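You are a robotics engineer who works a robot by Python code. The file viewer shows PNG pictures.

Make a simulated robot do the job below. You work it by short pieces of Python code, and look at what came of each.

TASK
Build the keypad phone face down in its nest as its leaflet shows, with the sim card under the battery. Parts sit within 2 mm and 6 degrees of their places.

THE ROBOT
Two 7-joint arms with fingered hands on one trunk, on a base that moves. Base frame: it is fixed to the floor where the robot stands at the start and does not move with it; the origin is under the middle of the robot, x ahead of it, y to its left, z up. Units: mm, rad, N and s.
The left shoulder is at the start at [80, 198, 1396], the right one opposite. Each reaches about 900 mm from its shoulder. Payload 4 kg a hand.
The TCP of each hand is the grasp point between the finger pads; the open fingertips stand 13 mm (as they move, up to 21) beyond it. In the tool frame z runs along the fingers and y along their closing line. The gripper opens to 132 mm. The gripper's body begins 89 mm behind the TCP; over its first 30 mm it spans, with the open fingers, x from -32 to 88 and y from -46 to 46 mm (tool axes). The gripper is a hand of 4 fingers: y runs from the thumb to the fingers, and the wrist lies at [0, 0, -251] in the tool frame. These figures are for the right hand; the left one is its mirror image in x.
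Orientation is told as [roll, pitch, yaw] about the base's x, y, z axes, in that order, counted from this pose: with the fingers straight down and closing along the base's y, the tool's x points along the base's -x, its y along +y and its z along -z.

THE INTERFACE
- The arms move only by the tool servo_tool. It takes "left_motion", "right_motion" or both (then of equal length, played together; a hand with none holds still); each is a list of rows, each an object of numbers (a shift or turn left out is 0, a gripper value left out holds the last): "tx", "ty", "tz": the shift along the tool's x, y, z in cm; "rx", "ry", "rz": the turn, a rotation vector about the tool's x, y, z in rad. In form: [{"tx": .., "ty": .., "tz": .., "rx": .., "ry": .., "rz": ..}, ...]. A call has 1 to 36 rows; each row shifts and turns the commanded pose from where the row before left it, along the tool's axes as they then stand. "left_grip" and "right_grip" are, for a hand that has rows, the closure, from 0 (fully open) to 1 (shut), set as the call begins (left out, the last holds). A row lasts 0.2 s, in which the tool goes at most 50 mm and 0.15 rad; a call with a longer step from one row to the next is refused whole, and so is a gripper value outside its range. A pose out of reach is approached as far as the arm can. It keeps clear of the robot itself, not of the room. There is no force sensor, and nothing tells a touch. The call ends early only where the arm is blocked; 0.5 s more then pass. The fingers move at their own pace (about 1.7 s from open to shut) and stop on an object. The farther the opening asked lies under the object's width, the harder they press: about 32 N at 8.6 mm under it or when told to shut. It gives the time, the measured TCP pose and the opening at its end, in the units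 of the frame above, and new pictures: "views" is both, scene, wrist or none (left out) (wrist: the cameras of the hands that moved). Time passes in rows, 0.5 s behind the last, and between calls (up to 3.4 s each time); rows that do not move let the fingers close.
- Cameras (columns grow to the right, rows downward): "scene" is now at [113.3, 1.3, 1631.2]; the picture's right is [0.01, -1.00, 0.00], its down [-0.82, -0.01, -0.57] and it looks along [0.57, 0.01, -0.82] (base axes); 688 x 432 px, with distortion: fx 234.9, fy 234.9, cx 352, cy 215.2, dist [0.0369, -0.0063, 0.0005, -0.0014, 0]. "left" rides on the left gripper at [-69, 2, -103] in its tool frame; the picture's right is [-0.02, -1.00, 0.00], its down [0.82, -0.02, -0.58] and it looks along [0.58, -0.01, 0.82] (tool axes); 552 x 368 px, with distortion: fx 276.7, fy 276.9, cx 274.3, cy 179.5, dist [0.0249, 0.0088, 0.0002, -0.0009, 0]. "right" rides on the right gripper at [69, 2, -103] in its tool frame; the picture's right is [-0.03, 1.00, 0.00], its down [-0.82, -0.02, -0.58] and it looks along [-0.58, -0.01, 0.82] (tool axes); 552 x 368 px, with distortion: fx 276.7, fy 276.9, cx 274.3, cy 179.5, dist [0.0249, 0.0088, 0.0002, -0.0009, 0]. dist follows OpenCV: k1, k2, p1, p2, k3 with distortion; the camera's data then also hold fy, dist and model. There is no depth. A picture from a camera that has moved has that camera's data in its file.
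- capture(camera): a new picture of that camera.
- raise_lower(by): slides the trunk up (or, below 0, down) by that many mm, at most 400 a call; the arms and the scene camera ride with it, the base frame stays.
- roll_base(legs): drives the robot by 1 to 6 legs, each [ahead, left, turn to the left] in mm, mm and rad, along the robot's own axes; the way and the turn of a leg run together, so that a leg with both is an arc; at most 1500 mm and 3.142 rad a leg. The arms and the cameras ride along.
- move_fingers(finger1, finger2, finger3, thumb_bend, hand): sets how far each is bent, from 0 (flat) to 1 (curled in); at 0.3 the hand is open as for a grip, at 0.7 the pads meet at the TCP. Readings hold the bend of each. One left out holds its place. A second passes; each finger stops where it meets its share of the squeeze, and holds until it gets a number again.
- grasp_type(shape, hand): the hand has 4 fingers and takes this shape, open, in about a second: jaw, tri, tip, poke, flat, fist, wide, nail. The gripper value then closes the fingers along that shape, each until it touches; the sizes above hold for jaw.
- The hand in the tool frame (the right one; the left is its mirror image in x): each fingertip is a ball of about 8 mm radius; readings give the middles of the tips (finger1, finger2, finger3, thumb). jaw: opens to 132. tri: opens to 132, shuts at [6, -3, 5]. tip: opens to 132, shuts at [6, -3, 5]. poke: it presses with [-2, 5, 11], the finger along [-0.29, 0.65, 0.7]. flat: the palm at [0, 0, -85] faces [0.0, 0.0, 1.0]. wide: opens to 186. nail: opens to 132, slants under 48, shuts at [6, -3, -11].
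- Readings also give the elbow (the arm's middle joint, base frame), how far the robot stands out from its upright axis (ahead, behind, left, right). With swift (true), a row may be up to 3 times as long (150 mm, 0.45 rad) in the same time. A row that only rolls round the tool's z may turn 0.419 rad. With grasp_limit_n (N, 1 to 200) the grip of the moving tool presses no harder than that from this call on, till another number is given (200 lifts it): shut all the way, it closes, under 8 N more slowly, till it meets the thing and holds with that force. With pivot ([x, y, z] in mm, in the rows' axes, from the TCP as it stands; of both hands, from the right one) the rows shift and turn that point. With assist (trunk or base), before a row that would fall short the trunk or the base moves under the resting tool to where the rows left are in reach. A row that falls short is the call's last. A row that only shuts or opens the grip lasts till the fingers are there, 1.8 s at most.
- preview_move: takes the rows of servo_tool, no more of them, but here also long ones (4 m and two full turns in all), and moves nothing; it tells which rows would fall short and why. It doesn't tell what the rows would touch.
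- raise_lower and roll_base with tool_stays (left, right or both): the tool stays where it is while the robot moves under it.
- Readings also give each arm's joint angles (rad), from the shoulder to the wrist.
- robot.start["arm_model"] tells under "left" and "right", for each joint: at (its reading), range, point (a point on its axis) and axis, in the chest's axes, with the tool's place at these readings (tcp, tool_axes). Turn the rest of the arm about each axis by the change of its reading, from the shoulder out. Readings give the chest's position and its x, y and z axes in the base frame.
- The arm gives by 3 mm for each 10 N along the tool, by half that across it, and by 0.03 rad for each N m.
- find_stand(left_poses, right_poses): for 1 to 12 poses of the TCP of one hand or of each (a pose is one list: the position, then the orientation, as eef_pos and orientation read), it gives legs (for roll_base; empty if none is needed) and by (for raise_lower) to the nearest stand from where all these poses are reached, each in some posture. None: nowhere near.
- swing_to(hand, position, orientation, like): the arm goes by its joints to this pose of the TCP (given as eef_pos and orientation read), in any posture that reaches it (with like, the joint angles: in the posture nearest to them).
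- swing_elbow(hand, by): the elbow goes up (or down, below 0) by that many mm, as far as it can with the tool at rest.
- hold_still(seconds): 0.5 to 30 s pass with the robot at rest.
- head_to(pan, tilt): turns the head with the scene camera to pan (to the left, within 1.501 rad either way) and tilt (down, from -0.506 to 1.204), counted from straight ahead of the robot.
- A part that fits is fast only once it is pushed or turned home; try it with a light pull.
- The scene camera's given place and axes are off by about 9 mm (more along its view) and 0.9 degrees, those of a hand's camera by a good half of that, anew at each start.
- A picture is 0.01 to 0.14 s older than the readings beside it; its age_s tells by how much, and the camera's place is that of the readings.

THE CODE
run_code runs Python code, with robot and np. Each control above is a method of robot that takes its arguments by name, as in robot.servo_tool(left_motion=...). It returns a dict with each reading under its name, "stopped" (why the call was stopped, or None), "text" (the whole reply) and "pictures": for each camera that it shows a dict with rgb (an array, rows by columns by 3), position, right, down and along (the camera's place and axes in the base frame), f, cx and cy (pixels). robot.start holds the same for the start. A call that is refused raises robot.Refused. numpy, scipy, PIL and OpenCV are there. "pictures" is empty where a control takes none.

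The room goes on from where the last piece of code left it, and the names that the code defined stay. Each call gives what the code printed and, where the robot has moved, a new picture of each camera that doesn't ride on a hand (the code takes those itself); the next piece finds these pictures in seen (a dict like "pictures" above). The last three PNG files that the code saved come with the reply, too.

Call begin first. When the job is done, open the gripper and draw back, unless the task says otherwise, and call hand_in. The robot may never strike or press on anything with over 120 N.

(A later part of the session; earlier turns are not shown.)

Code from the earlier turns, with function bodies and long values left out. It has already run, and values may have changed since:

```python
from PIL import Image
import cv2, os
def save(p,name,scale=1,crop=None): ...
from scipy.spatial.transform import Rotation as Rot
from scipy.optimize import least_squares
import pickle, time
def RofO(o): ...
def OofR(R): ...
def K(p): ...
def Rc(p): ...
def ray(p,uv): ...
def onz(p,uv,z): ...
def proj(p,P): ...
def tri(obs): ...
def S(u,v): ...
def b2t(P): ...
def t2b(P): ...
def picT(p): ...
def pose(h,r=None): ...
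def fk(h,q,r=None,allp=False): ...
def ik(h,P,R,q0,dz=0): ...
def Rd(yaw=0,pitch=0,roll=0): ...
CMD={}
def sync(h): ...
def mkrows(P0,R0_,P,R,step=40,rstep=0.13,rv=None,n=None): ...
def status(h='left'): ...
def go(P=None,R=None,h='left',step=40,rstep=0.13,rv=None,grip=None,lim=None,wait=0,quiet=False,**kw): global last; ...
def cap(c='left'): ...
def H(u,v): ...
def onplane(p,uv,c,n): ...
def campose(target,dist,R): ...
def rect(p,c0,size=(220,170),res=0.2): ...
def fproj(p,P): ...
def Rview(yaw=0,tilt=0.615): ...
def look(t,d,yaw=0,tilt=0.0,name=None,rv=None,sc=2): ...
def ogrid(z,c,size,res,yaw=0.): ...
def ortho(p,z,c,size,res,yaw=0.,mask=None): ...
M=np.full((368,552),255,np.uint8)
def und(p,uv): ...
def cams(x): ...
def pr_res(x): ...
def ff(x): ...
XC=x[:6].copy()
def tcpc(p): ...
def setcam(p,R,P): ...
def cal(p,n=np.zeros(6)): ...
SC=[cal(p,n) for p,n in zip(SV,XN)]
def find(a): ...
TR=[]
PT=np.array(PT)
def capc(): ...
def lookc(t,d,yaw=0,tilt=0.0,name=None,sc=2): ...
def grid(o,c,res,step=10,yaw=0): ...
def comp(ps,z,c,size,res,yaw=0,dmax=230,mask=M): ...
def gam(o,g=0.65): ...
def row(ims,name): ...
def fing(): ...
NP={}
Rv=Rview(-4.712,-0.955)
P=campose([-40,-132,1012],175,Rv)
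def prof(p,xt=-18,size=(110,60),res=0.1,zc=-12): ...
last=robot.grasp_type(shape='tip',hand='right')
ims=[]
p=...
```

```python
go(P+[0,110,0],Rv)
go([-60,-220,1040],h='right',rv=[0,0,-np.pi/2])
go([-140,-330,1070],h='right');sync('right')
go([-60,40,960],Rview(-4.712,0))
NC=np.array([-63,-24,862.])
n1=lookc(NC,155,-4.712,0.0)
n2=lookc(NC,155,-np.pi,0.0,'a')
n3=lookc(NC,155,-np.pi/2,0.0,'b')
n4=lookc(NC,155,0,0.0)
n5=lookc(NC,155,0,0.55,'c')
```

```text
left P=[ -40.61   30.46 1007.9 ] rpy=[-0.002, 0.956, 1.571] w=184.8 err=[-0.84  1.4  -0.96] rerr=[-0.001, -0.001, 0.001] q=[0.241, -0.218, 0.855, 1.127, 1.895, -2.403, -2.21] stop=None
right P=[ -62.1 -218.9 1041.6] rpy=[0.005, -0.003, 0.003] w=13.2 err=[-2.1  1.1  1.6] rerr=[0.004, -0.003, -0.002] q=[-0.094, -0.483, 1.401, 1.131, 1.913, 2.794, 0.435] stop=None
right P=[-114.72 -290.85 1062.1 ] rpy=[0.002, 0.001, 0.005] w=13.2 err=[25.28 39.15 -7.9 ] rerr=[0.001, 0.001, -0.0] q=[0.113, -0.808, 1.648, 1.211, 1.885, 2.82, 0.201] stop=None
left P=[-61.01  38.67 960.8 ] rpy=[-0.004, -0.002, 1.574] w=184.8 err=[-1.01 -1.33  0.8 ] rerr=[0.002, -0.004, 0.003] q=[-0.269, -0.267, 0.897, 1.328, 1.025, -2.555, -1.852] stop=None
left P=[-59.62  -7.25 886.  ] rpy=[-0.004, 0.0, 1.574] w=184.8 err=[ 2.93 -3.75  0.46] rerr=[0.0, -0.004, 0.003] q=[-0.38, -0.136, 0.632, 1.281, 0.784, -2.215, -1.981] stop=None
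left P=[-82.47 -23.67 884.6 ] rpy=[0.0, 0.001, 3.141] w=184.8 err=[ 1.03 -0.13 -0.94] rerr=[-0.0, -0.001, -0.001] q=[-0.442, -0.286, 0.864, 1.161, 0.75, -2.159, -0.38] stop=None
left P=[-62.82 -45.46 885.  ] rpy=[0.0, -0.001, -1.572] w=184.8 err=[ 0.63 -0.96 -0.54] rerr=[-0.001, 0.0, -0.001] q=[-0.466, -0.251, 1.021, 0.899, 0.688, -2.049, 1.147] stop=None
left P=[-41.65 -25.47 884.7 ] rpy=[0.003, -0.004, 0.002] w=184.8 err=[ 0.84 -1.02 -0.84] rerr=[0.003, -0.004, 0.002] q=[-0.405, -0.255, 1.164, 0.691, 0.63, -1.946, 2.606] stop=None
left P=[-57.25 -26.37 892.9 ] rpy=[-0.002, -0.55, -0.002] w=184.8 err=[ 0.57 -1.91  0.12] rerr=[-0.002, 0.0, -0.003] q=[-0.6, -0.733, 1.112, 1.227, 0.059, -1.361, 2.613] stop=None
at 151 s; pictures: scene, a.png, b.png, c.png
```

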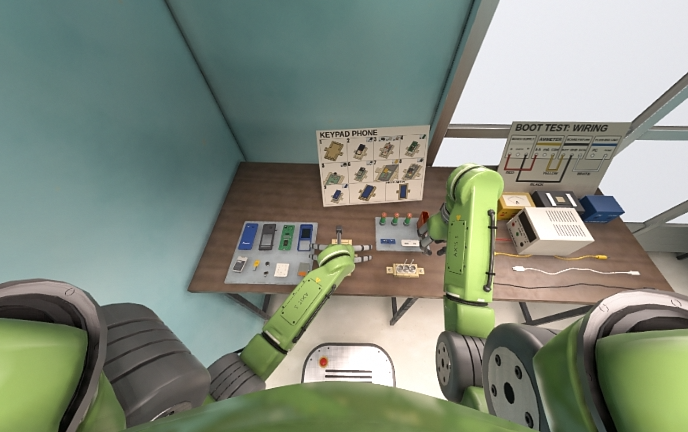

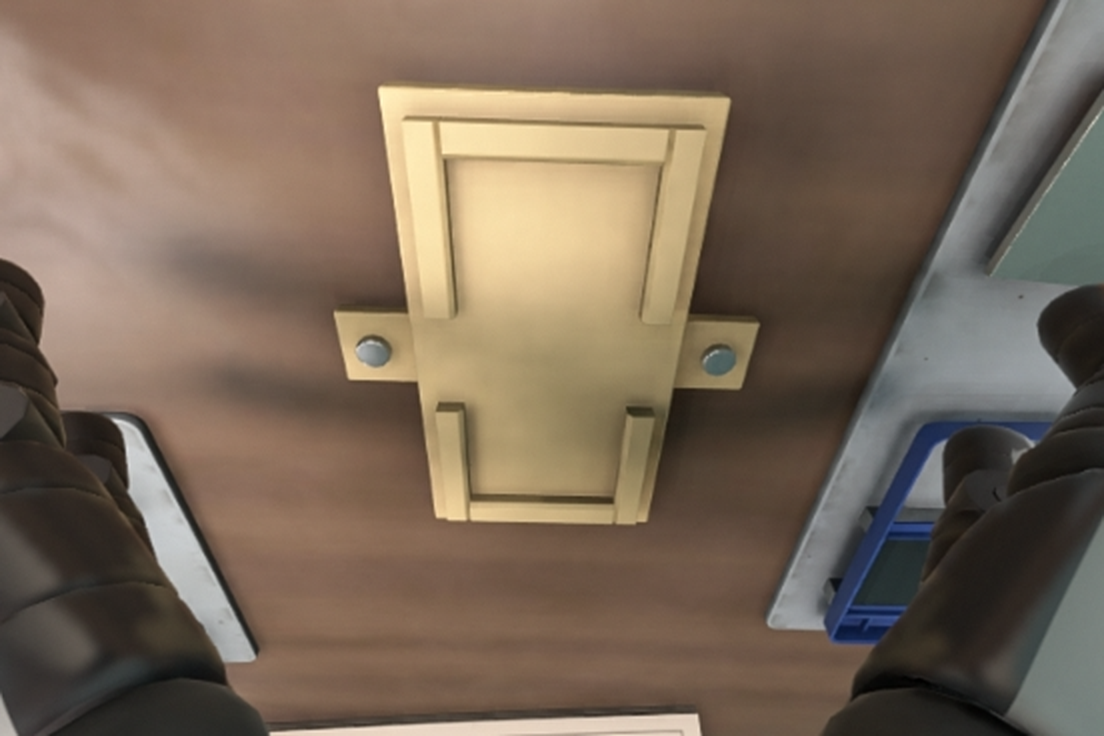

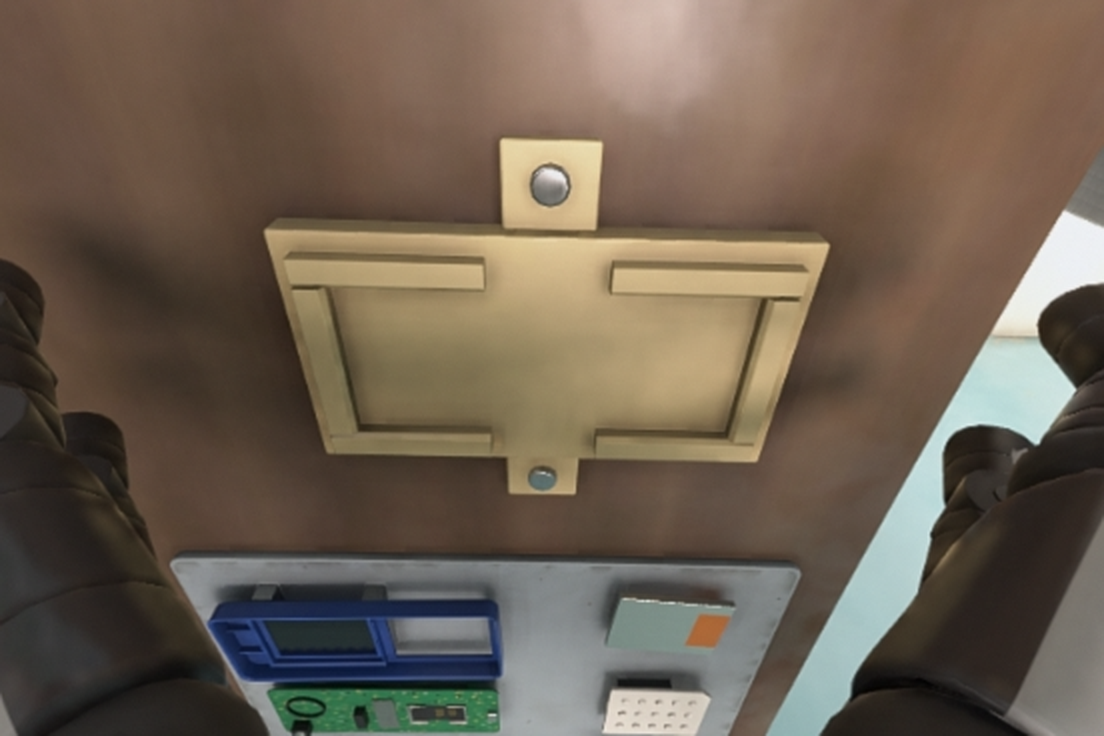

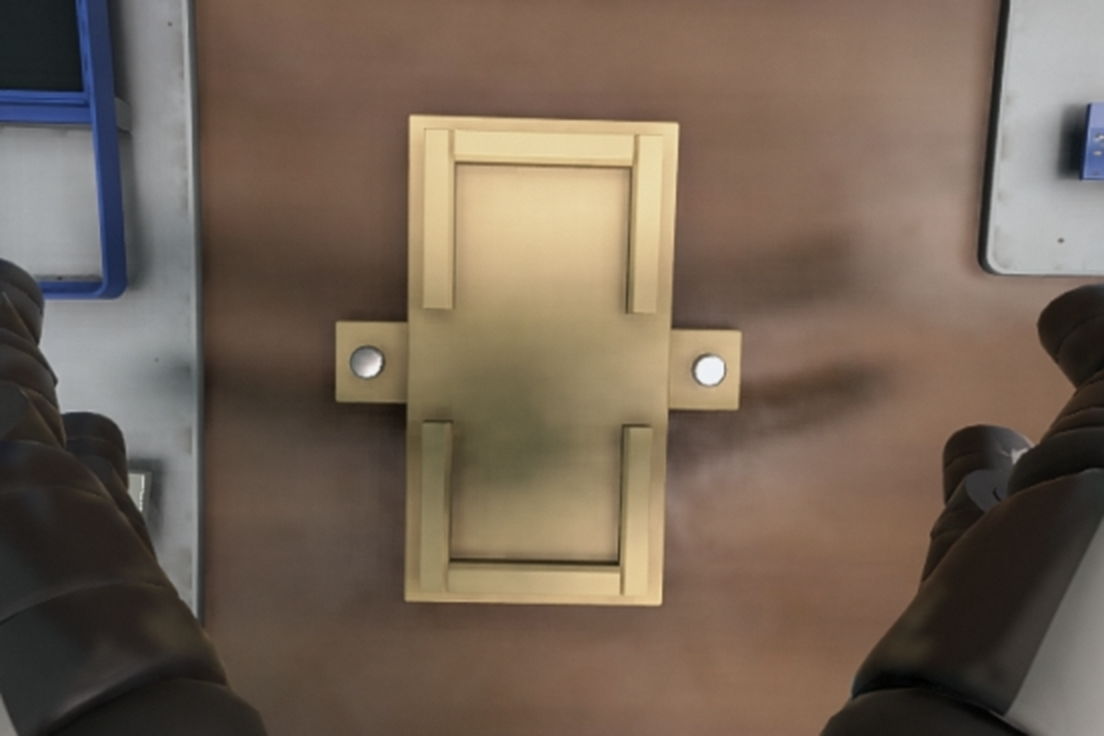

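```python
for nm,ob in dict(nl=[(n5,(405,600)),(n2,(731,98))],nr=[(n5,(662,605)),(n2,(379,87)),(n3,(830,242))],fr=[(n5,(679,123)),(n3,(264,230))],
   w1=[(n5,(627,427)),(n3,(612,293)),(n2,(453,318))],w2=[(n5,(652,427)),(n3,(612,268)),(n2,(424,318))],w3=[(n5,(657,313)),(n3,(485,263)),(n2,(437,410))],
   tab=[(n5,(742,331)),(n3,(500,139)),(n2,(348,379))],tab2=[(n5,(738,409)),(n3,(603,141)),(n2,(333,312))]).items():
    print(nm,tri([(p,H(*uv)) for p,uv in ob]))
cN=(-62,-24)
row([grid(ortho(n5,860,cN,(84,150),0.14),cN,0.14),grid(ortho(n3,865,cN,(84,150),0.14),cN,0.14)],'a')
```

```text
nl (array([-131.64,   13.63,  860.38]), [0.21, 0.21])
nr (array([-132.39,  -61.67,  859.53]), [0.53, 0.65, 0.75])
fr (array([  6.63, -62.03, 859.11]), [0.63, 0.63])
w1 (array([-79.05, -49.22, 864.83]), [0.54, 0.55, 0.5])
w2 (array([-78.75, -56.4 , 864.97]), [0.78, 0.41, 0.48])
w3 (array([-47.06, -56.57, 864.25]), [0.35, 0.47, 0.48])
tab (array([-51.35, -83.85, 855.81]), [0.81, 0.47, 0.43])
tab2 (array([-74.72, -83.75, 855.7 ]), [0.81, 0.59, 0.59])
at 151 s; pictures: a.png
```

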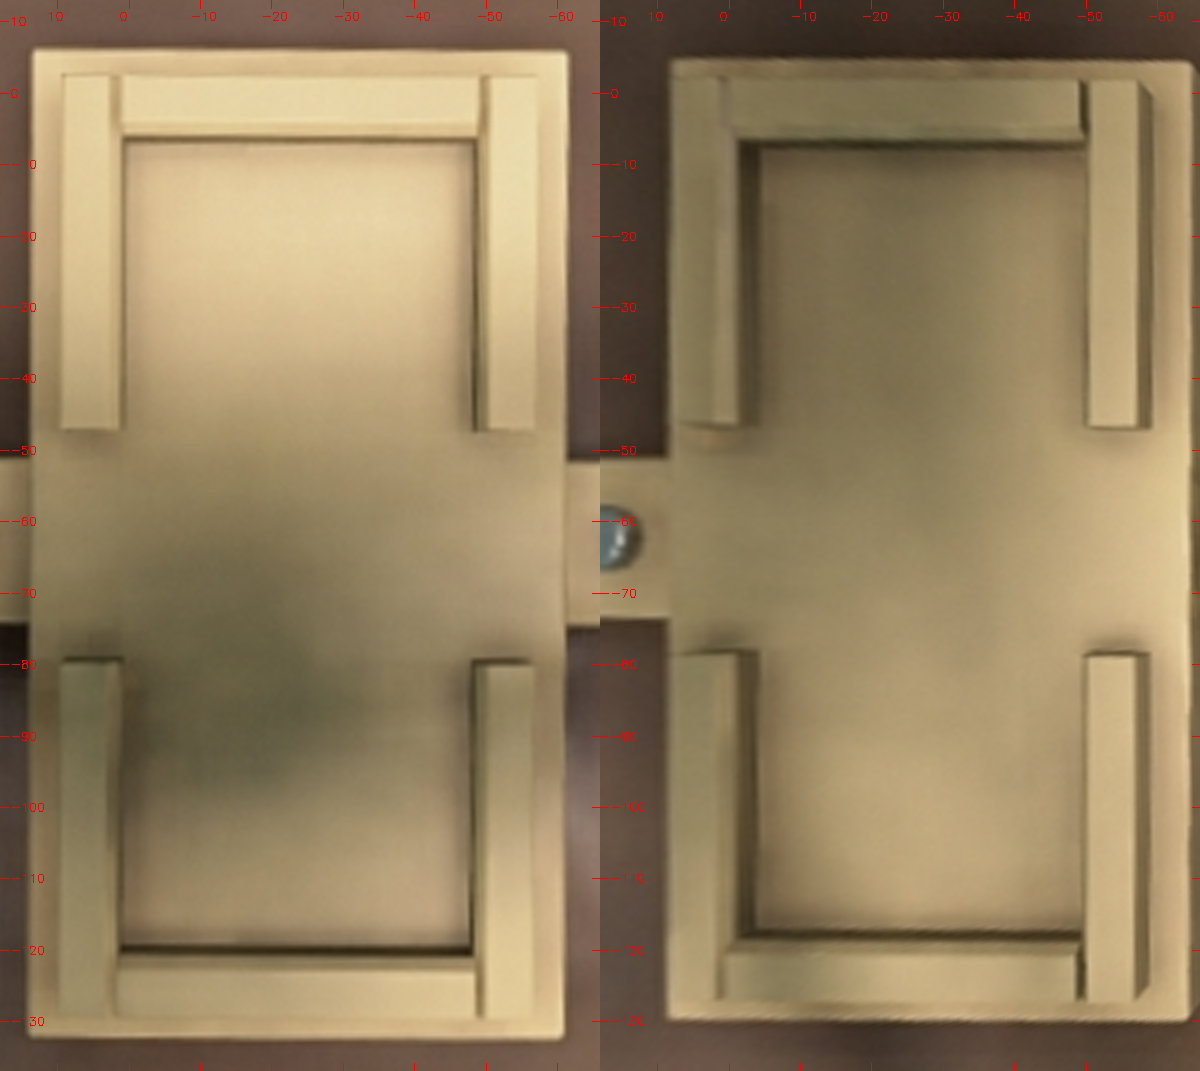

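```python
go([-40,60,930],Rview(0,0.2))
s1=lookc([-105,130,862],150,0,0.15)
s2=lookc([-100,250,860],150,0,0.1)
s3=lookc([-100,250,860],150,-np.pi/2,0.0)
s4=lookc([-105,130,862],150,-np.pi/2,0.0)
s5=lookc([-105,130,862],150,-np.pi,0.55)
s6=lookc([-100,250,860],148,-np.pi,0.55)
s7=lookc([-95,310,865],148,-np.pi,0.55)
c1=(-108,140);row([grid(gam(ortho(s5,864.3,c1,(130,62),0.1),0.8),c1,0.1)],'a')
c2=(-100,252);row([grid(gam(ortho(s6,858,c2,(70,70),0.1),0.8),c2,0.1),grid(gam(ortho(s3,858,c2,(70,70),0.1),0.8),c2,0.1)],'b')
c3=(-92,325);row([grid(gam(ortho(s7,868,c3,(70,70),0.1),0.8),c3,0.1)],'c')
```

```text
left P=[-43.33  59.18 928.9 ] rpy=[0.001, -0.203, -0.006] w=184.8 err=[-3.33 -0.82 -1.1 ] rerr=[0.001, -0.003, -0.006] q=[-0.234, -0.632, 1.332, 1.044, 0.55, -1.869, 2.386] stop=None
left P=[-90.16 128.69 880.8 ] rpy=[0.001, -0.148, -0.003] w=184.8 err=[ 0.33 -0.8  -3.07] rerr=[0.001, 0.002, -0.003] q=[-0.035, -0.768, 1.264, 1.129, 0.55, -1.78, 2.152] stop=None
left P=[-82.3  245.73 878.7 ] rpy=[-0.001, -0.1, -0.005] w=184.8 err=[ 2.11 -3.77 -2.42] rerr=[-0.001, 0.0, -0.005] q=[0.328, -0.578, 1.168, 1.068, 0.648, -1.904, 1.847] stop=None
left P=[-99.69 233.34 879.3 ] rpy=[0.003, -0.003, -1.579] w=184.8 err=[ 0.82  0.95 -0.16] rerr=[-0.003, -0.003, -0.008] q=[0.278, -0.504, 1.031, 1.185, 0.728, -2.115, 0.436] stop=None
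left P=[-107.86  112.45  881.6 ] rpy=[0.002, 0.001, -1.576] w=184.8 err=[-2.35  0.07  0.14] rerr=[0.001, -0.002, -0.005] q=[-0.084, -0.618, 1.117, 1.199, 0.71, -2.091, 0.787] stop=None
left P=[-110.06  129.96  888.3 ] rpy=[0.006, -0.555, 3.141] w=184.8 err=[-0.21 -0.55  0.51] rerr=[-0.005, 0.005, 0.003] q=[-0.019, -0.038, 1.005, 0.473, 1.117, -2.648, -0.45] stop=None
left P=[-104.31  249.18  883.5 ] rpy=[-0.003, -0.555, 3.14] w=184.8 err=[ 0.41 -1.35 -0.3 ] rerr=[0.003, 0.005, -0.003] q=[0.234, 0.093, 0.871, 0.454, 0.887, -2.552, -0.805] stop=None
left P=[-99.93 311.43 889.1 ] rpy=[-0.003, -0.555, 3.14] w=184.8 err=[-0.21  0.9   0.3 ] rerr=[0.003, 0.005, -0.003] q=[0.354, 0.216, 0.745, 0.476, 0.822, -2.553, -0.934] stop=None
at 165 s; pictures: scene, a.png, b.png, c.png
```

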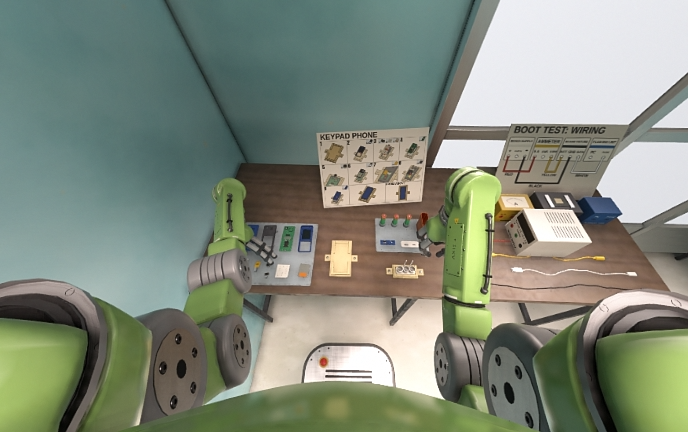

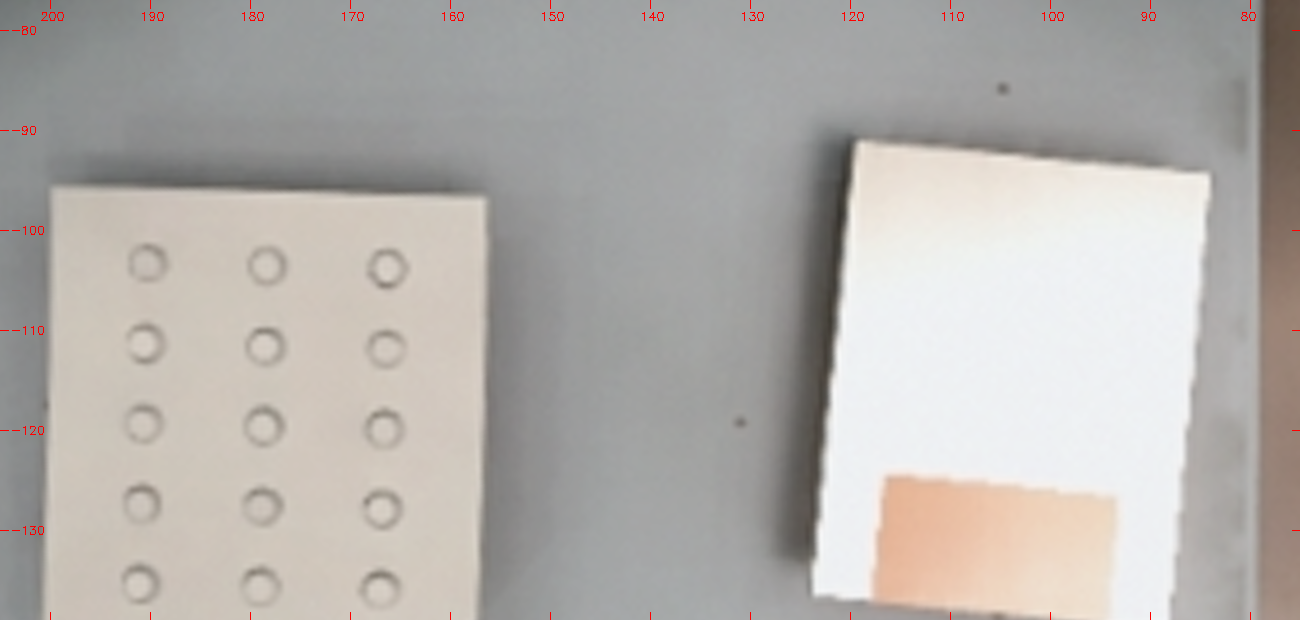

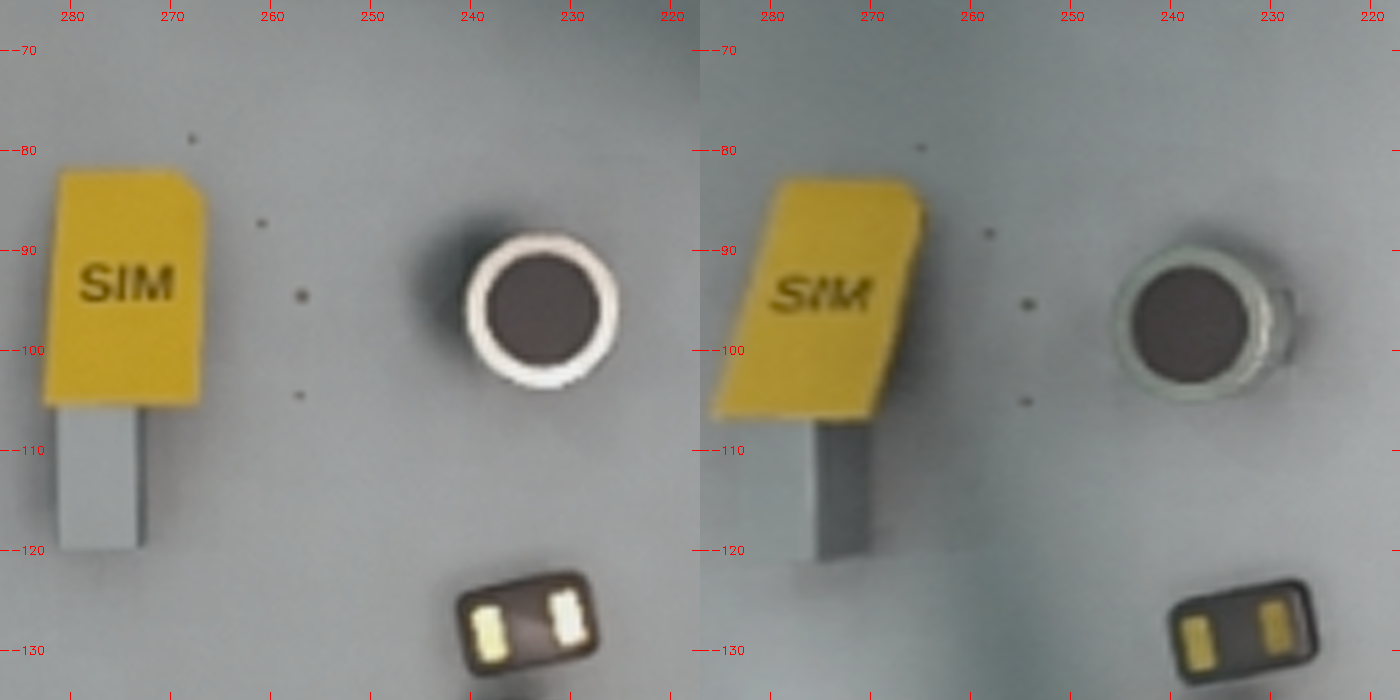

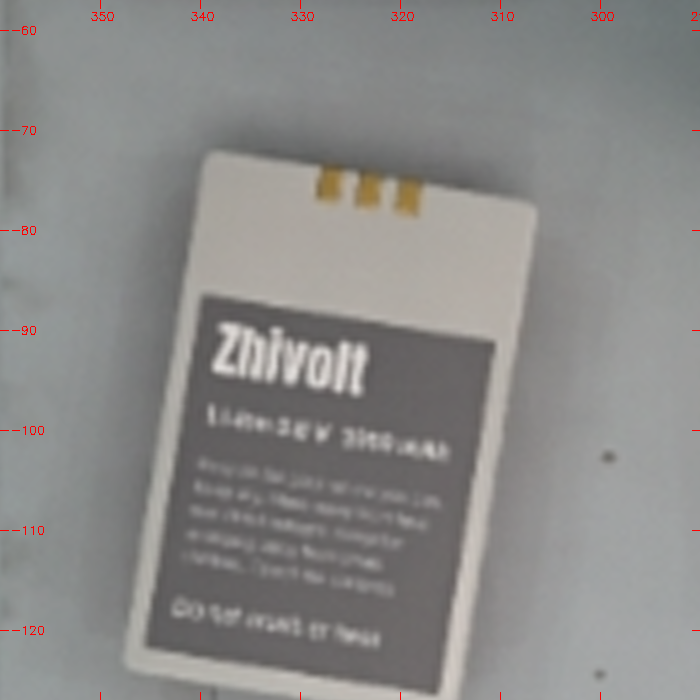

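```python
def gray(o): return cv2.cvtColor(o,cv2.COLOR_RGB2GRAY).astype(np.float32)
def match(p,X,ref,half=4,srch=2.5,res=0.2):
    t=gray(ortho(ref,X[2],X,(2*half,2*half),res));s=gray(ortho(p,X[2],X,(2*(half+srch),2*(half+srch)),res))
    c=cv2.matchTemplate(s,t,cv2.TM_CCOEFF_NORMED);_,mx,_,(u,v)=cv2.minMaxLoc(c)
    if u in(0,c.shape[1]-1) or v in(0,c.shape[0]-1): return None,0
    du=0.5*(c[v,u-1]-c[v,u+1])/(c[v,u-1]-2*c[v,u]+c[v,u+1]);dv=0.5*(c[v-1,u]-c[v+1,u])/(c[v-1,u]-2*c[v,u]+c[v+1,u])
    ou=(u+du+t.shape[1]/2-s.shape[1]/2)*res;ov=(v+dv+t.shape[0]/2-s.shape[0]/2)*res
    return fproj(p,np.array(X)+[-ov,-ou,0])[0],mx
def adj(p,d):
    dR=Rot.from_rotvec(d[3:]/1000).as_matrix();q=setcam(p,dR@Rc(p),p['position']+d[:3]);q['T']=tcpc(setcam(q,Rc(q)@Rot.from_rotvec(-XC[3:]/1000).as_matrix(),q['position']-Rc(q)@XC[:3]));q['adj']=d;return q
def visible(p,X,mask=None,m=8):
    uv=fproj(p,X)[0];z=((X-p['position'])@Rc(p))[2]
    return z>20 and m<uv[0]<552-m and m<uv[1]<368-m and (mask is None or mask[int(uv[1]),int(uv[0])]>0)
def vreg(p,LM,mask=None,thr=0.75,verbose=True):
    Xs=[];U=[]
    for X,refs in LM:
        if not visible(p,X,mask) or np.linalg.norm(X-p['position'])>260: continue
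        d=(p['position']-X)/np.linalg.norm(p['position']-X)
        ref=max(refs,key=lambda r:(r['position']-X)@d/np.linalg.norm(r['position']-X)-np.linalg.norm(r['position']-X)/1000)
        uv,s=match(p,X,ref)
        if s>thr: Xs.append(X);U.append(uv)
    Xs=np.array(Xs);U=np.array(U)
    if len(Xs)<3: print('few',len(Xs));return p
    def f(d):
        e=(fproj(adj(p,d),Xs)-U).ravel()/0.25
        return np.r_[np.sign(e)*np.sqrt(np.log1p(e*e)),d[:3]/0.6,d[3:]/1.5]
    s=least_squares(f,np.zeros(6));q=adj(p,s.x)
    if verbose: print('vreg',len(Xs),s.x,round(float(np.median(abs(fproj(q,Xs)-U))),2))
    return q
LM=[(X,[SC[i] for i,a in t]) for X,t in zip(PT,TR)]
keep=[]
for l in sorted(LM,key=lambda l:-len(l[1])):
    if all(np.linalg.norm(l[0]-k[0])>5 for k in keep): keep.append(l)
LM=keep;print(len(LM))
go([-60,250,930],Rd(-np.pi))
go([0,180,900],wait=2)
t0=time.time()
for d in [(0,0,0)]+[(.5,0,0)]*4+[(-.5,0,0)]*3+[(0,.5,0)]*4+[(0,-.5,0)]*3+[(0,0,-.5)]*4+[(0,0,.5)]*3:
    go(CMD['left'][0]+d,wait=1,quiet=True);p=capc();q=vreg(p,LM,M,verbose=False)
    print(CMD['left'][0],'meas',pose('left')[0],'cam',p['T'][0],'vis',q['T'][0],q['adj'][3:])
print(time.time()-t0)
```

```text
139
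left P=[-58.54 250.73 930.7 ] rpy=[-0.005, 0.001, 3.138] w=184.8 err=[1.46 0.73 0.7 ] rerr=[0.005, -0.001, -0.004] q=[0.29, -0.321, 1.007, 1.131, 0.827, -2.285, -1.038] stop=None
left P=[  1.99 181.13 900.  ] rpy=[-0.003, -0.001, 3.138] w=184.8 err=[ 1.99  1.13 -0.  ] rerr=[0.003, 0.001, -0.004] q=[0.093, -0.087, 0.852, 0.962, 0.737, -2.14, -0.932] stop=None
[  0. 180. 900.] meas [  3.89 181.39 900.1 ] cam [  4.67 180.35 900.39] vis [  3.81 180.75 899.8 ] [-0.21  0.4   0.8 ]
[  0.5 180.  900. ] meas [  3.8  181.36 900.  ] cam [  4.67 180.35 900.39] vis [  3.66 180.78 899.84] [-0.34  0.12  0.73]
[  1. 180. 900.] meas [  2.97 180.28 899.9 ] cam [  3.03 180.81 899.53] vis [  2.64 179.85 900.07] [-1.06 -0.23  0.09]
[  1.5 180.  900. ] meas [  3.07 180.31 899.9 ] cam [  3.2  180.87 899.51] vis [  2.73 179.84 900.09] [-0.87 -0.27  0.06]
[  2. 180. 900.] meas [  3.65 179.75 898.5 ] cam [  3.23 179.55 899.42] vis [  3.71 179.91 899.44] [-0.88 -1.05  1.58]
[  1.5 180.  900. ] meas [  3.14 179.7  899.3 ] cam [  2.75 181.   900.13] vis [  2.78 179.93 900.06] [-1.25 -0.64  0.44]
[  1. 180. 900.] meas [  1.57 180.07 898.8 ] cam [  1.45 179.76 898.68] vis [  1.56 179.86 899.1 ] [-1.11 -0.15  1.41]
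[  0.5 180.  900. ] meas [  0.36 180.65 898.9 ] cam [  0.91 179.54 899.53] vis [  0.46 179.91 899.52] [-0.59 -0.29  1.29]
[  0.5 180.5 900. ] meas [  0.55 180.7  899.1 ] cam [  1.16 179.51 899.75] vis [  0.63 179.97 899.71] [-0.72  0.18  1.46]
[  0.5 181.  900. ] meas [  1.03 181.89 899.  ] cam [  0.18 182.34 899.44] vis [  0.58 181.08 900.13] [-1.37 -0.52 -0.04]
[  0.5 181.5 900. ] meas [  1.06 181.79 899.  ] cam [  0.31 182.28 899.44] vis [  0.63 180.98 900.18] [-1.41 -0.74  0.17]
[  0.5 182.  900. ] meas [  2.43 182.1  899.1 ] cam [  1.73 181.29 899.54] vis [  1.83 181.15 899.53] [-0.05  0.14 -0.84]
[  0.5 181.5 900. ] meas [  1.12 181.6  900.3 ] cam [  0.52 181.07 899.36] vis [  0.48 181.04 899.65] [-0.3   0.33  0.41]
[  0.5 181.  900. ] meas [  1.4  181.69 900.4 ] cam [  0.8  181.16 899.46] vis [  0.77 181.09 899.77] [-1.05  0.34  0.69]
[  0.5 180.5 900. ] meas [  1.4  181.69 900.4 ] cam [  0.71 181.13 899.46] vis [  0.73 181.09 899.77] [-0.95  0.34  0.78]
[  0.5 180.5 899.5] meas [ -1.1  181.67 899.5 ] cam [ -0.79 180.39 898.81] vis [ -0.48 181.01 898.82] [-0.04  0.2  -0.44]
[  0.5 180.5 899. ] meas [  1.66 180.83 899.1 ] cam [  0.01 181.72 898.66] vis [  0.64 181.23 898.5 ] [-0.74  0.01  0.78]
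[  0.5 180.5 898.5] meas [  1.47 180.77 899.  ] cam [ -0.28 181.62 898.56] vis [  0.47 181.19 898.36] [-1.26 -0.46  0.75]
[  0.5 180.5 898. ] meas [  0.53 180.07 897.4 ] cam [  1.19 180.32 897.17] vis [  0.53 180.15 897.71] [-0.56 -1.34 -0.43]
[  0.5 180.5 898.5] meas [  0.11 181.82 898.7 ] cam [ -0.86 180.38 898.6 ] vis [  0.36 181.18 897.9 ] [ 0.09 -0.43  0.48]
[  0.5 180.5 899. ] meas [  3.08 181.67 897.5 ] cam [  1.54 180.89 899.11] vis [  1.46 181.41 898.53] [ 0.05  0.39 -0.24]
[  0.5 180.5 899.5] meas [  0.56 182.06 899.5 ] cam [ -0.7  180.56 899.15] vis [  0.25 181.37 898.65] [ 1.   -0.73 -0.75]
50.84734630584717
at 179 s; pictures: scene
```

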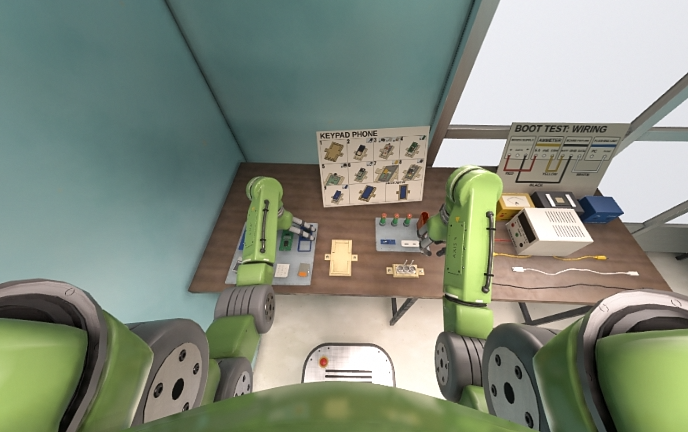

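```python
go([40,0,920])
w1=capc()
go([-30,0,920]);w2=capc()
go([90,0,920]);w3=capc()
# table height by plane sweep on wood grain
def hp(o): g=gray(o);return cv2.GaussianBlur(g,(0,0),2)-cv2.GaussianBlur(g,(0,0),15)
for pa,pb in((w1,w2),(w3,w2),(w3,w1)):
    zs=np.arange(848,856,0.25);sc_=[np.corrcoef(hp(ortho(pa,z,(65,0),(70,70),0.3)).ravel(),hp(ortho(pb,z,(65,0),(70,70),0.3)).ravel())[0,1] for z in zs]
    print(zs[np.argmax(sc_)],max(sc_))
last=robot.grasp_type(shape='nail',hand='left')
go([70,0,880],grip=0.8,wait=6)
go([70,0,856],step=8,wait=2)
TT=[]
for i in range(12):
    go(CMD['left'][0]-[0,0,0.75],wait=1,quiet=True);p=capc();TT.append(p)
    print(round(CMD['left'][0][2],2),pose('left')[0],p['T'][0],last['left_width'],np.array(last['left_fingertips'])[:,2])
    if p['T'][0][2]-CMD['left'][0][2]>2.5: break
```

```text
left P=[ 37.83   0.54 918.5 ] rpy=[-0.004, -0.002, 3.138] w=184.8 err=[-2.17  0.54 -1.5 ] rerr=[0.004, 0.002, -0.004] q=[-0.293, 0.129, 0.829, 0.737, 0.71, -2.093, -0.572] stop=None
left P=[-32.42  -1.53 921.3 ] rpy=[-0.002, 0.003, 3.14] w=184.8 err=[-2.42 -1.53  1.3 ] rerr=[0.002, -0.003, -0.002] q=[-0.342, -0.204, 1.031, 0.927, 0.761, -2.18, -0.471] stop=None
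left P=[ 90.12  -1.6  917.4 ] rpy=[-0.005, -0.004, 3.139] w=184.8 err=[ 0.12 -1.6  -2.6 ] rerr=[0.005, 0.004, -0.003] q=[-0.267, 0.41, 0.639, 0.565, 0.648, -1.976, -0.661] stop=None
848.0 0.48204202200035445
849.75 0.5574004338568646
853.5 0.7255686971741448
left P=[ 71.43   0.55 880.5 ] rpy=[-0.005, -0.002, 3.139] w=26.6 err=[1.43 0.55 0.5 ] rerr=[0.005, 0.002, -0.003] q=[-0.274, 0.337, 0.614, 0.606, 0.604, -1.89, -0.698] stop=None
left P=[ 70.57  -0.44 855.1 ] rpy=[-0.005, -0.002, 3.139] w=26.6 err=[ 0.57 -0.44 -0.9 ] rerr=[0.005, 0.002, -0.003] q=[-0.276, 0.377, 0.534, 0.578, 0.56, -1.799, -0.74] stop=None
855.25 [ 70.6   -0.53 855.  ] [ 71.14  -1.03 856.32] 26.6 [ -9.7 -11.1 -10.9 -10.5]
854.5 [ 71.18  -1.09 852.9 ] [ 71.49   0.06 854.8 ] 26.6 [ -9.7 -11.1 -10.9 -10.5]
853.75 [ 70.25  -1.47 853.9 ] [ 70.51  -2.05 852.72] 26.6 [ -9.7 -11.1 -10.9 -10.5]
853.0 [ 68.99  -0.39 852.2 ] [ 69.29   0.33 851.68] 26.6 [ -9.7 -11.1 -10.9 -10.5]
852.25 [ 69.73  -1.11 851.6 ] [ 70.04  -1.22 852.73] 26.6 [ -9.7 -11.1 -10.9 -10.5]
851.5 [ 69.54  -1.16 850.9 ] [ 70.02  -1.88 851.76] 26.6 [ -9.7 -11.1 -10.9 -10.5]
850.75 [ 70.26  -1.16 849.6 ] [ 69.87  -3.12 849.74] 26.6 [ -9.7 -11.1 -10.9 -10.5]
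850.0 [ 70.31  -0.62 849.9 ] [ 68.5   -2.06 849.99] 26.6 [ -9.7 -11.1 -10.9 -10.5]
849.25 [ 71.02  -1.24 849.1 ] [ 69.94  -0.83 849.53] 26.6 [ -9.7 -11.1 -10.9 -10.5]
848.5 [ 68.67  -1.42 848.2 ] [ 68.42  -0.84 849.34] 26.6 [ -9.7 -11.1 -10.9 -10.5]
847.75 [ 70.14  -0.04 847.2 ] [ 69.92  -0.64 848.02] 26.6 [ -9.7 -11.1 -10.9 -10.5]
847.0 [ 69.92  -1.05 848.6 ] [ 69.87  -2.19 848.42] 26.5 [-11.2 -11.1 -10.9 -10.5]
at 195 s; pictures: scene
```

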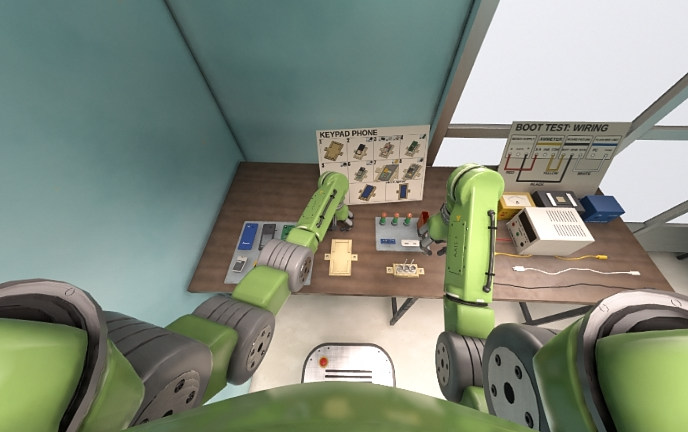

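```python
go(CMD['left'][0]+[0,0,20],step=8)
def shift(a,b,box):
    x0,y0,x1,y1=box;A=gray(a['rgb']);B=gray(b['rgb'])
    Wm=np.float32([[1,0,x0],[0,1,y0]])
    cc,Wm=cv2.findTransformECC(A[y0:y1,x0:x1],B,Wm,cv2.MOTION_TRANSLATION,(3,50,1e-5),None,3)
    return Wm[:,2]-[x0,y0]
for p in TT: print(p['cmd'][0][2],shift(TT[0],p,(180,120,245,180)),shift(TT[0],p,(310,120,375,180)),shift(TT[0],p,(180,195,250,240)),shift(TT[0],p,(300,195,370,240)))
save(TT[-1],'a.png',2)
```

```text
left P=[ 70.6   -0.53 866.8 ] rpy=[0.0, 0.0, 3.141] w=26.8 err=[ 0.6  -0.53 -0.2 ] rerr=[0.0, 0.0, -0.001] q=[-0.276, 0.351, 0.579, 0.592, 0.579, -1.841, -0.721] stop=None
855.25 [ 0.03 -0.03] [ 0.03 -0.  ] [ 0.01 -0.02] [ 0.01 -0.02]
854.5 [-0.07  0.  ] [-0.02 -0.02] [-0.18  0.05] [0.1  0.09]
853.75 [-0.12  0.02] [-0.02 -0.  ] [-0.19  0.07] [0.06 0.09]
853.0 [-0.18  0.07] [ 0.   -0.04] [-0.24  0.11] [0.09 0.13]
852.25 [-0.25  0.08] [-0.03 -0.03] [-0.24  0.12] [0.12 0.15]
851.5 [-0.28  0.08] [-0.02 -0.01] [-0.29  0.13] [0.08 0.13]
850.75 [-0.38  0.06] [-0.04 -0.01] [-0.36  0.2 ] [0.03 0.17]
850.0 [-0.48  0.11] [-0.07 -0.03] [-0.34  0.22] [0.08 0.18]
849.25 [-0.57  0.11] [-0.05 -0.05] [-0.39  0.23] [0.1  0.21]
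848.5 [-0.52  0.11] [-0.04 -0.  ] [-0.37  0.19] [0.05 0.16]
847.75 [-0.67  0.13] [-0.03 -0.03] [-0.36  0.24] [0.09 0.21]
847.0 [-0.15  0.28] [-0.04 -0.03] [-0.4  0.3] [0.16 0.22]
at 196 s; pictures: scene, a.png
```

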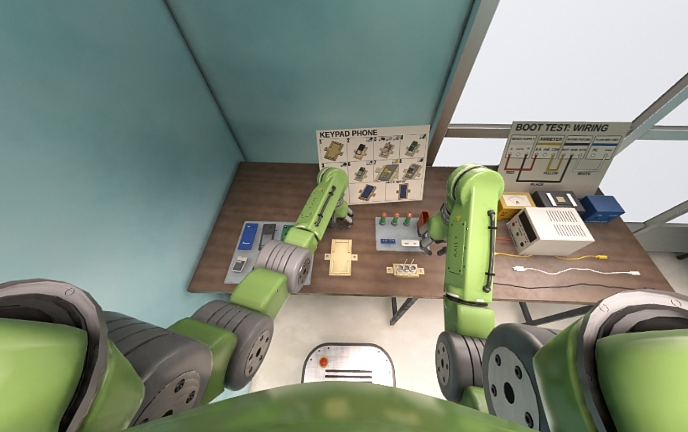

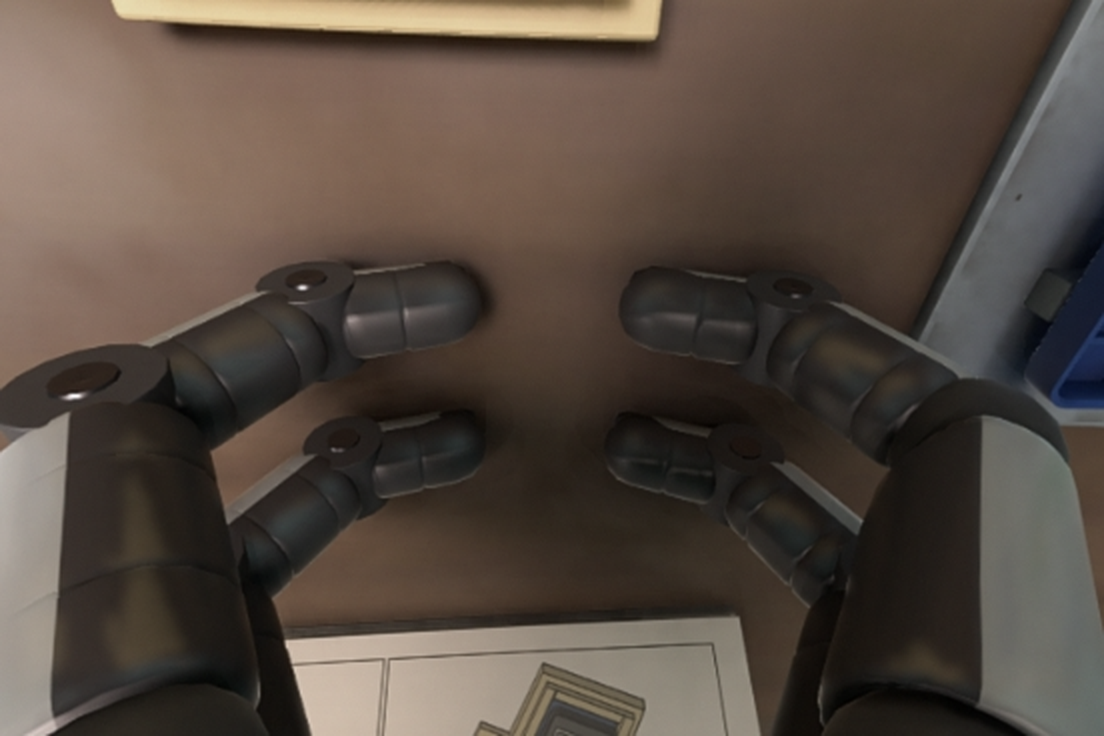

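```python
for i in range(20,len(SC)):
    if SC[i]['position'][1]>40: SC[i]=vreg(SC[i],LM,M)
a,b,c=SC[20:23];s1,s2,s3,s4,s5,s6,s7=SC[28:35]
from scipy.ndimage import map_coordinates
def edgefind(p,P,Tn,rng=3,pol=0,chan=None,mask=None,mode='edge'):
    # P: Nx3 points, Tn: Nx3 tangents. returns found px, normal, strength
    uv=fproj(p,P);t=fproj(p,P+Tn*0.5)-uv;t/=np.linalg.norm(t,axis=1)[:,None];n=np.c_[-t[:,1],t[:,0]]
    im=p['rgb'].astype(np.float32);im=[im[...,k] for k in range(3)] if chan is None else [im@np.array(chan,np.float32)]
    s=np.arange(-rng-1,rng+1.01,0.25);g=[]
    for ch in im:
        pr=0
        for o in(-1,0,1):
            Q=uv[:,None]+s[None,:,None]*n[:,None]+o*t[:,None];pr=pr+map_coordinates(ch,[Q[...,1],Q[...,0]],order=1,mode='nearest')/3
        g.append(pr[:,8:]-pr[:,:-8])
    g=np.array(g);ss=s[4:-4]
    g=np.sqrt((g**2).mean(0)) if pol==0 else pol*g.mean(0)
    k=g.argmax(1);st=g.max(1);off=np.zeros(len(P))
    for i in range(len(P)):
        lo=hi=k[i];th=0.6*st[i]
        while lo>0 and g[i,lo-1]>th: lo-=1
        while hi<len(ss)-1 and g[i,hi+1]>th: hi+=1
        w=np.maximum(g[i,lo:hi+1]-th,1e-6);off[i]=(w*ss[lo:hi+1]).sum()/w.sum()
    ok=(k>0)&(k<len(ss)-1)&(uv[:,0]>4)&(uv[:,0]<547)&(uv[:,1]>4)&(uv[:,1]<363)
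    if mask is not None: ok&=mask[np.clip(uv[:,1].astype(int),0,367),np.clip(uv[:,0].astype(int),0,551)]>0
    return uv+off[:,None]*n,n,st*ok
def seg(a,b,step=1.5,trim=1.0):
    a=np.array(a,float);b=np.array(b,float);L=np.linalg.norm(b-a);d=(b-a)/L
    n=max(2,int((L-2*trim)/step)+1);return np.c_[a+np.linspace(trim,L-trim,n)[:,None]*d,np.tile(d,(n,1))]
def rectE(x0,x1,y0,y1,z,trim=1.0,sides='0123',n=None):
    C=[(x0,y0,z),(x1,y0,z),(x1,y1,z),(x0,y1,z)]  # ccw from above; side0:y0 side1:x1 side2:y1 side3:x0
    out=[]
    for i in map(int,sides):
        if n: 
            a_,b_=np.array(C[i],float),np.array(C[(i+1)%4],float);d=(b_-a_)/np.linalg.norm(b_-a_)
            out.append(np.c_[np.linspace(a_+d*trim,b_-d*trim,n),np.tile(d,(n,1))])
        else: out.append(seg(C[i],C[(i+1)%4],trim=trim))
    return np.vstack(out)
def place(E,x,y,z,yaw,rx=0,ry=0):
    R=Rot.from_euler('xyz',[rx,ry,yaw]).as_matrix();return np.c_[E[:,:3]@R.T+[x,y,z],E[:,3:6]@R.T]
def efit(ps,model,x0,sig,rngs=(4,2.5,1.5),minst=12,masks=None,draw=None,**kw):
    x0=np.array(x0,float);sig=np.array(sig,float);x=x0.copy()
    for rng in rngs:
        ob=[]
        for i,p in enumerate(ps):
            E=model(x);q,n,st=edgefind(p,E[:,:3],E[:,3:6],rng,mask=masks[i] if isinstance(masks,list) else masks,**kw);ob.append((q,n,st>minst))
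        def f(z):
            E=model(x0+z*sig);e=np.concatenate([((fproj(p,E[:,:3])-q)*n).sum(1)[ok] for p,(q,n,ok) in zip(ps,ob)])/(0.2*rng)
            return np.r_[np.sign(e)*np.sqrt(np.log1p(e*e)),z]
        s=least_squares(f,(x-x0)/sig);x=x0+s.x*sig
    E=model(x);e=np.concatenate([((fproj(p,E[:,:3])-q)*n).sum(1)[ok] for p,(q,n,ok) in zip(ps,ob)])
    return x,(len(e),round(float(np.median(abs(e))),2))
def overlay(p,Es,name=None,crop=None,sc=3,g=0.8):
    crop=crop or (0,0,552,368);o=cv2.resize(gam(p['rgb'],g)[crop[1]:crop[3],crop[0]:crop[2]],None,fx=sc,fy=sc,interpolation=cv2.INTER_CUBIC)
    for E,col in zip(Es,[(255,0,0),(0,255,0),(255,255,0),(0,255,255),(255,0,255)]):
        for u,v in fproj(p,np.array(E)[:,:3]):
            if abs(u)<2000 and abs(v)<2000: cv2.circle(o,(int(round((u-crop[0]+.5)*sc-.5)),int(round((v-crop[1]+.5)*sc-.5))),1,col,-1)
    if name: Image.fromarray(o).save(name+'.png')
    return o
mod=lambda x:place(rectE(-x[4]/2,x[4]/2,-x[5]/2,x[5]/2,0,n=20),*x[:4])
ps_=[a,b,c,SC[5],SC[9],SC[14]]
xw,e=efit(ps_,mod,[28.5,114.5,863,0.025,41.5,32.5],[3,3,2,.05,2,2],chan=(0,0,1),masks=M);print(xw,xw[3],e)
yw=xw[3];cS=xw[:2]-19.5*np.array([np.cos(yw),np.sin(yw)])
row([grid(gam(ortho(p,z,cS,(58,124),0.12,yw)),cS,0.12,yaw=yw) for p,z in ((c,xw[2]),(c,869),(b,869))],'a')
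```

```text
vreg 71 [-1.02  0.07 -0.14  0.81  0.64 -0.23] 0.09
vreg 73 [ 0.04 -0.17 -0.3   0.43  0.59  0.71] 0.09
vreg 71 [ 0.57  0.24  0.52  0.77  0.13 -0.88] 0.11
vreg 4 [ 0.34  1.36 -0.33  1.17 -0.3   0.  ] 0.12
vreg 34 [ 0.02  0.23 -0.38 -2.2  -1.65  0.69] 0.13
vreg 49 [-0.15  0.04 -0.26  0.97  0.08 -0.12] 0.11
vreg 65 [ 0.2   0.15 -0.01  0.58  0.04 -0.49] 0.09
vreg 41 [ 0.16 -0.59  0.21  0.67 -0.84  1.38] 0.12
vreg 50 [ 0.18  0.55 -0.13  0.97  0.1  -0.17] 0.1
vreg 54 [-0.81 -0.33 -0.21  0.43 -0.37 -0.02] 0.09
vreg 27 [-0.08  0.35 -0.14  0.04  0.83 -0.17] 0.11
[ 28.56 114.8  863.06   0.03  41.69  32.77] 0.02546624586231863 (438, 0.1)
at 196 s; pictures: a.png
```

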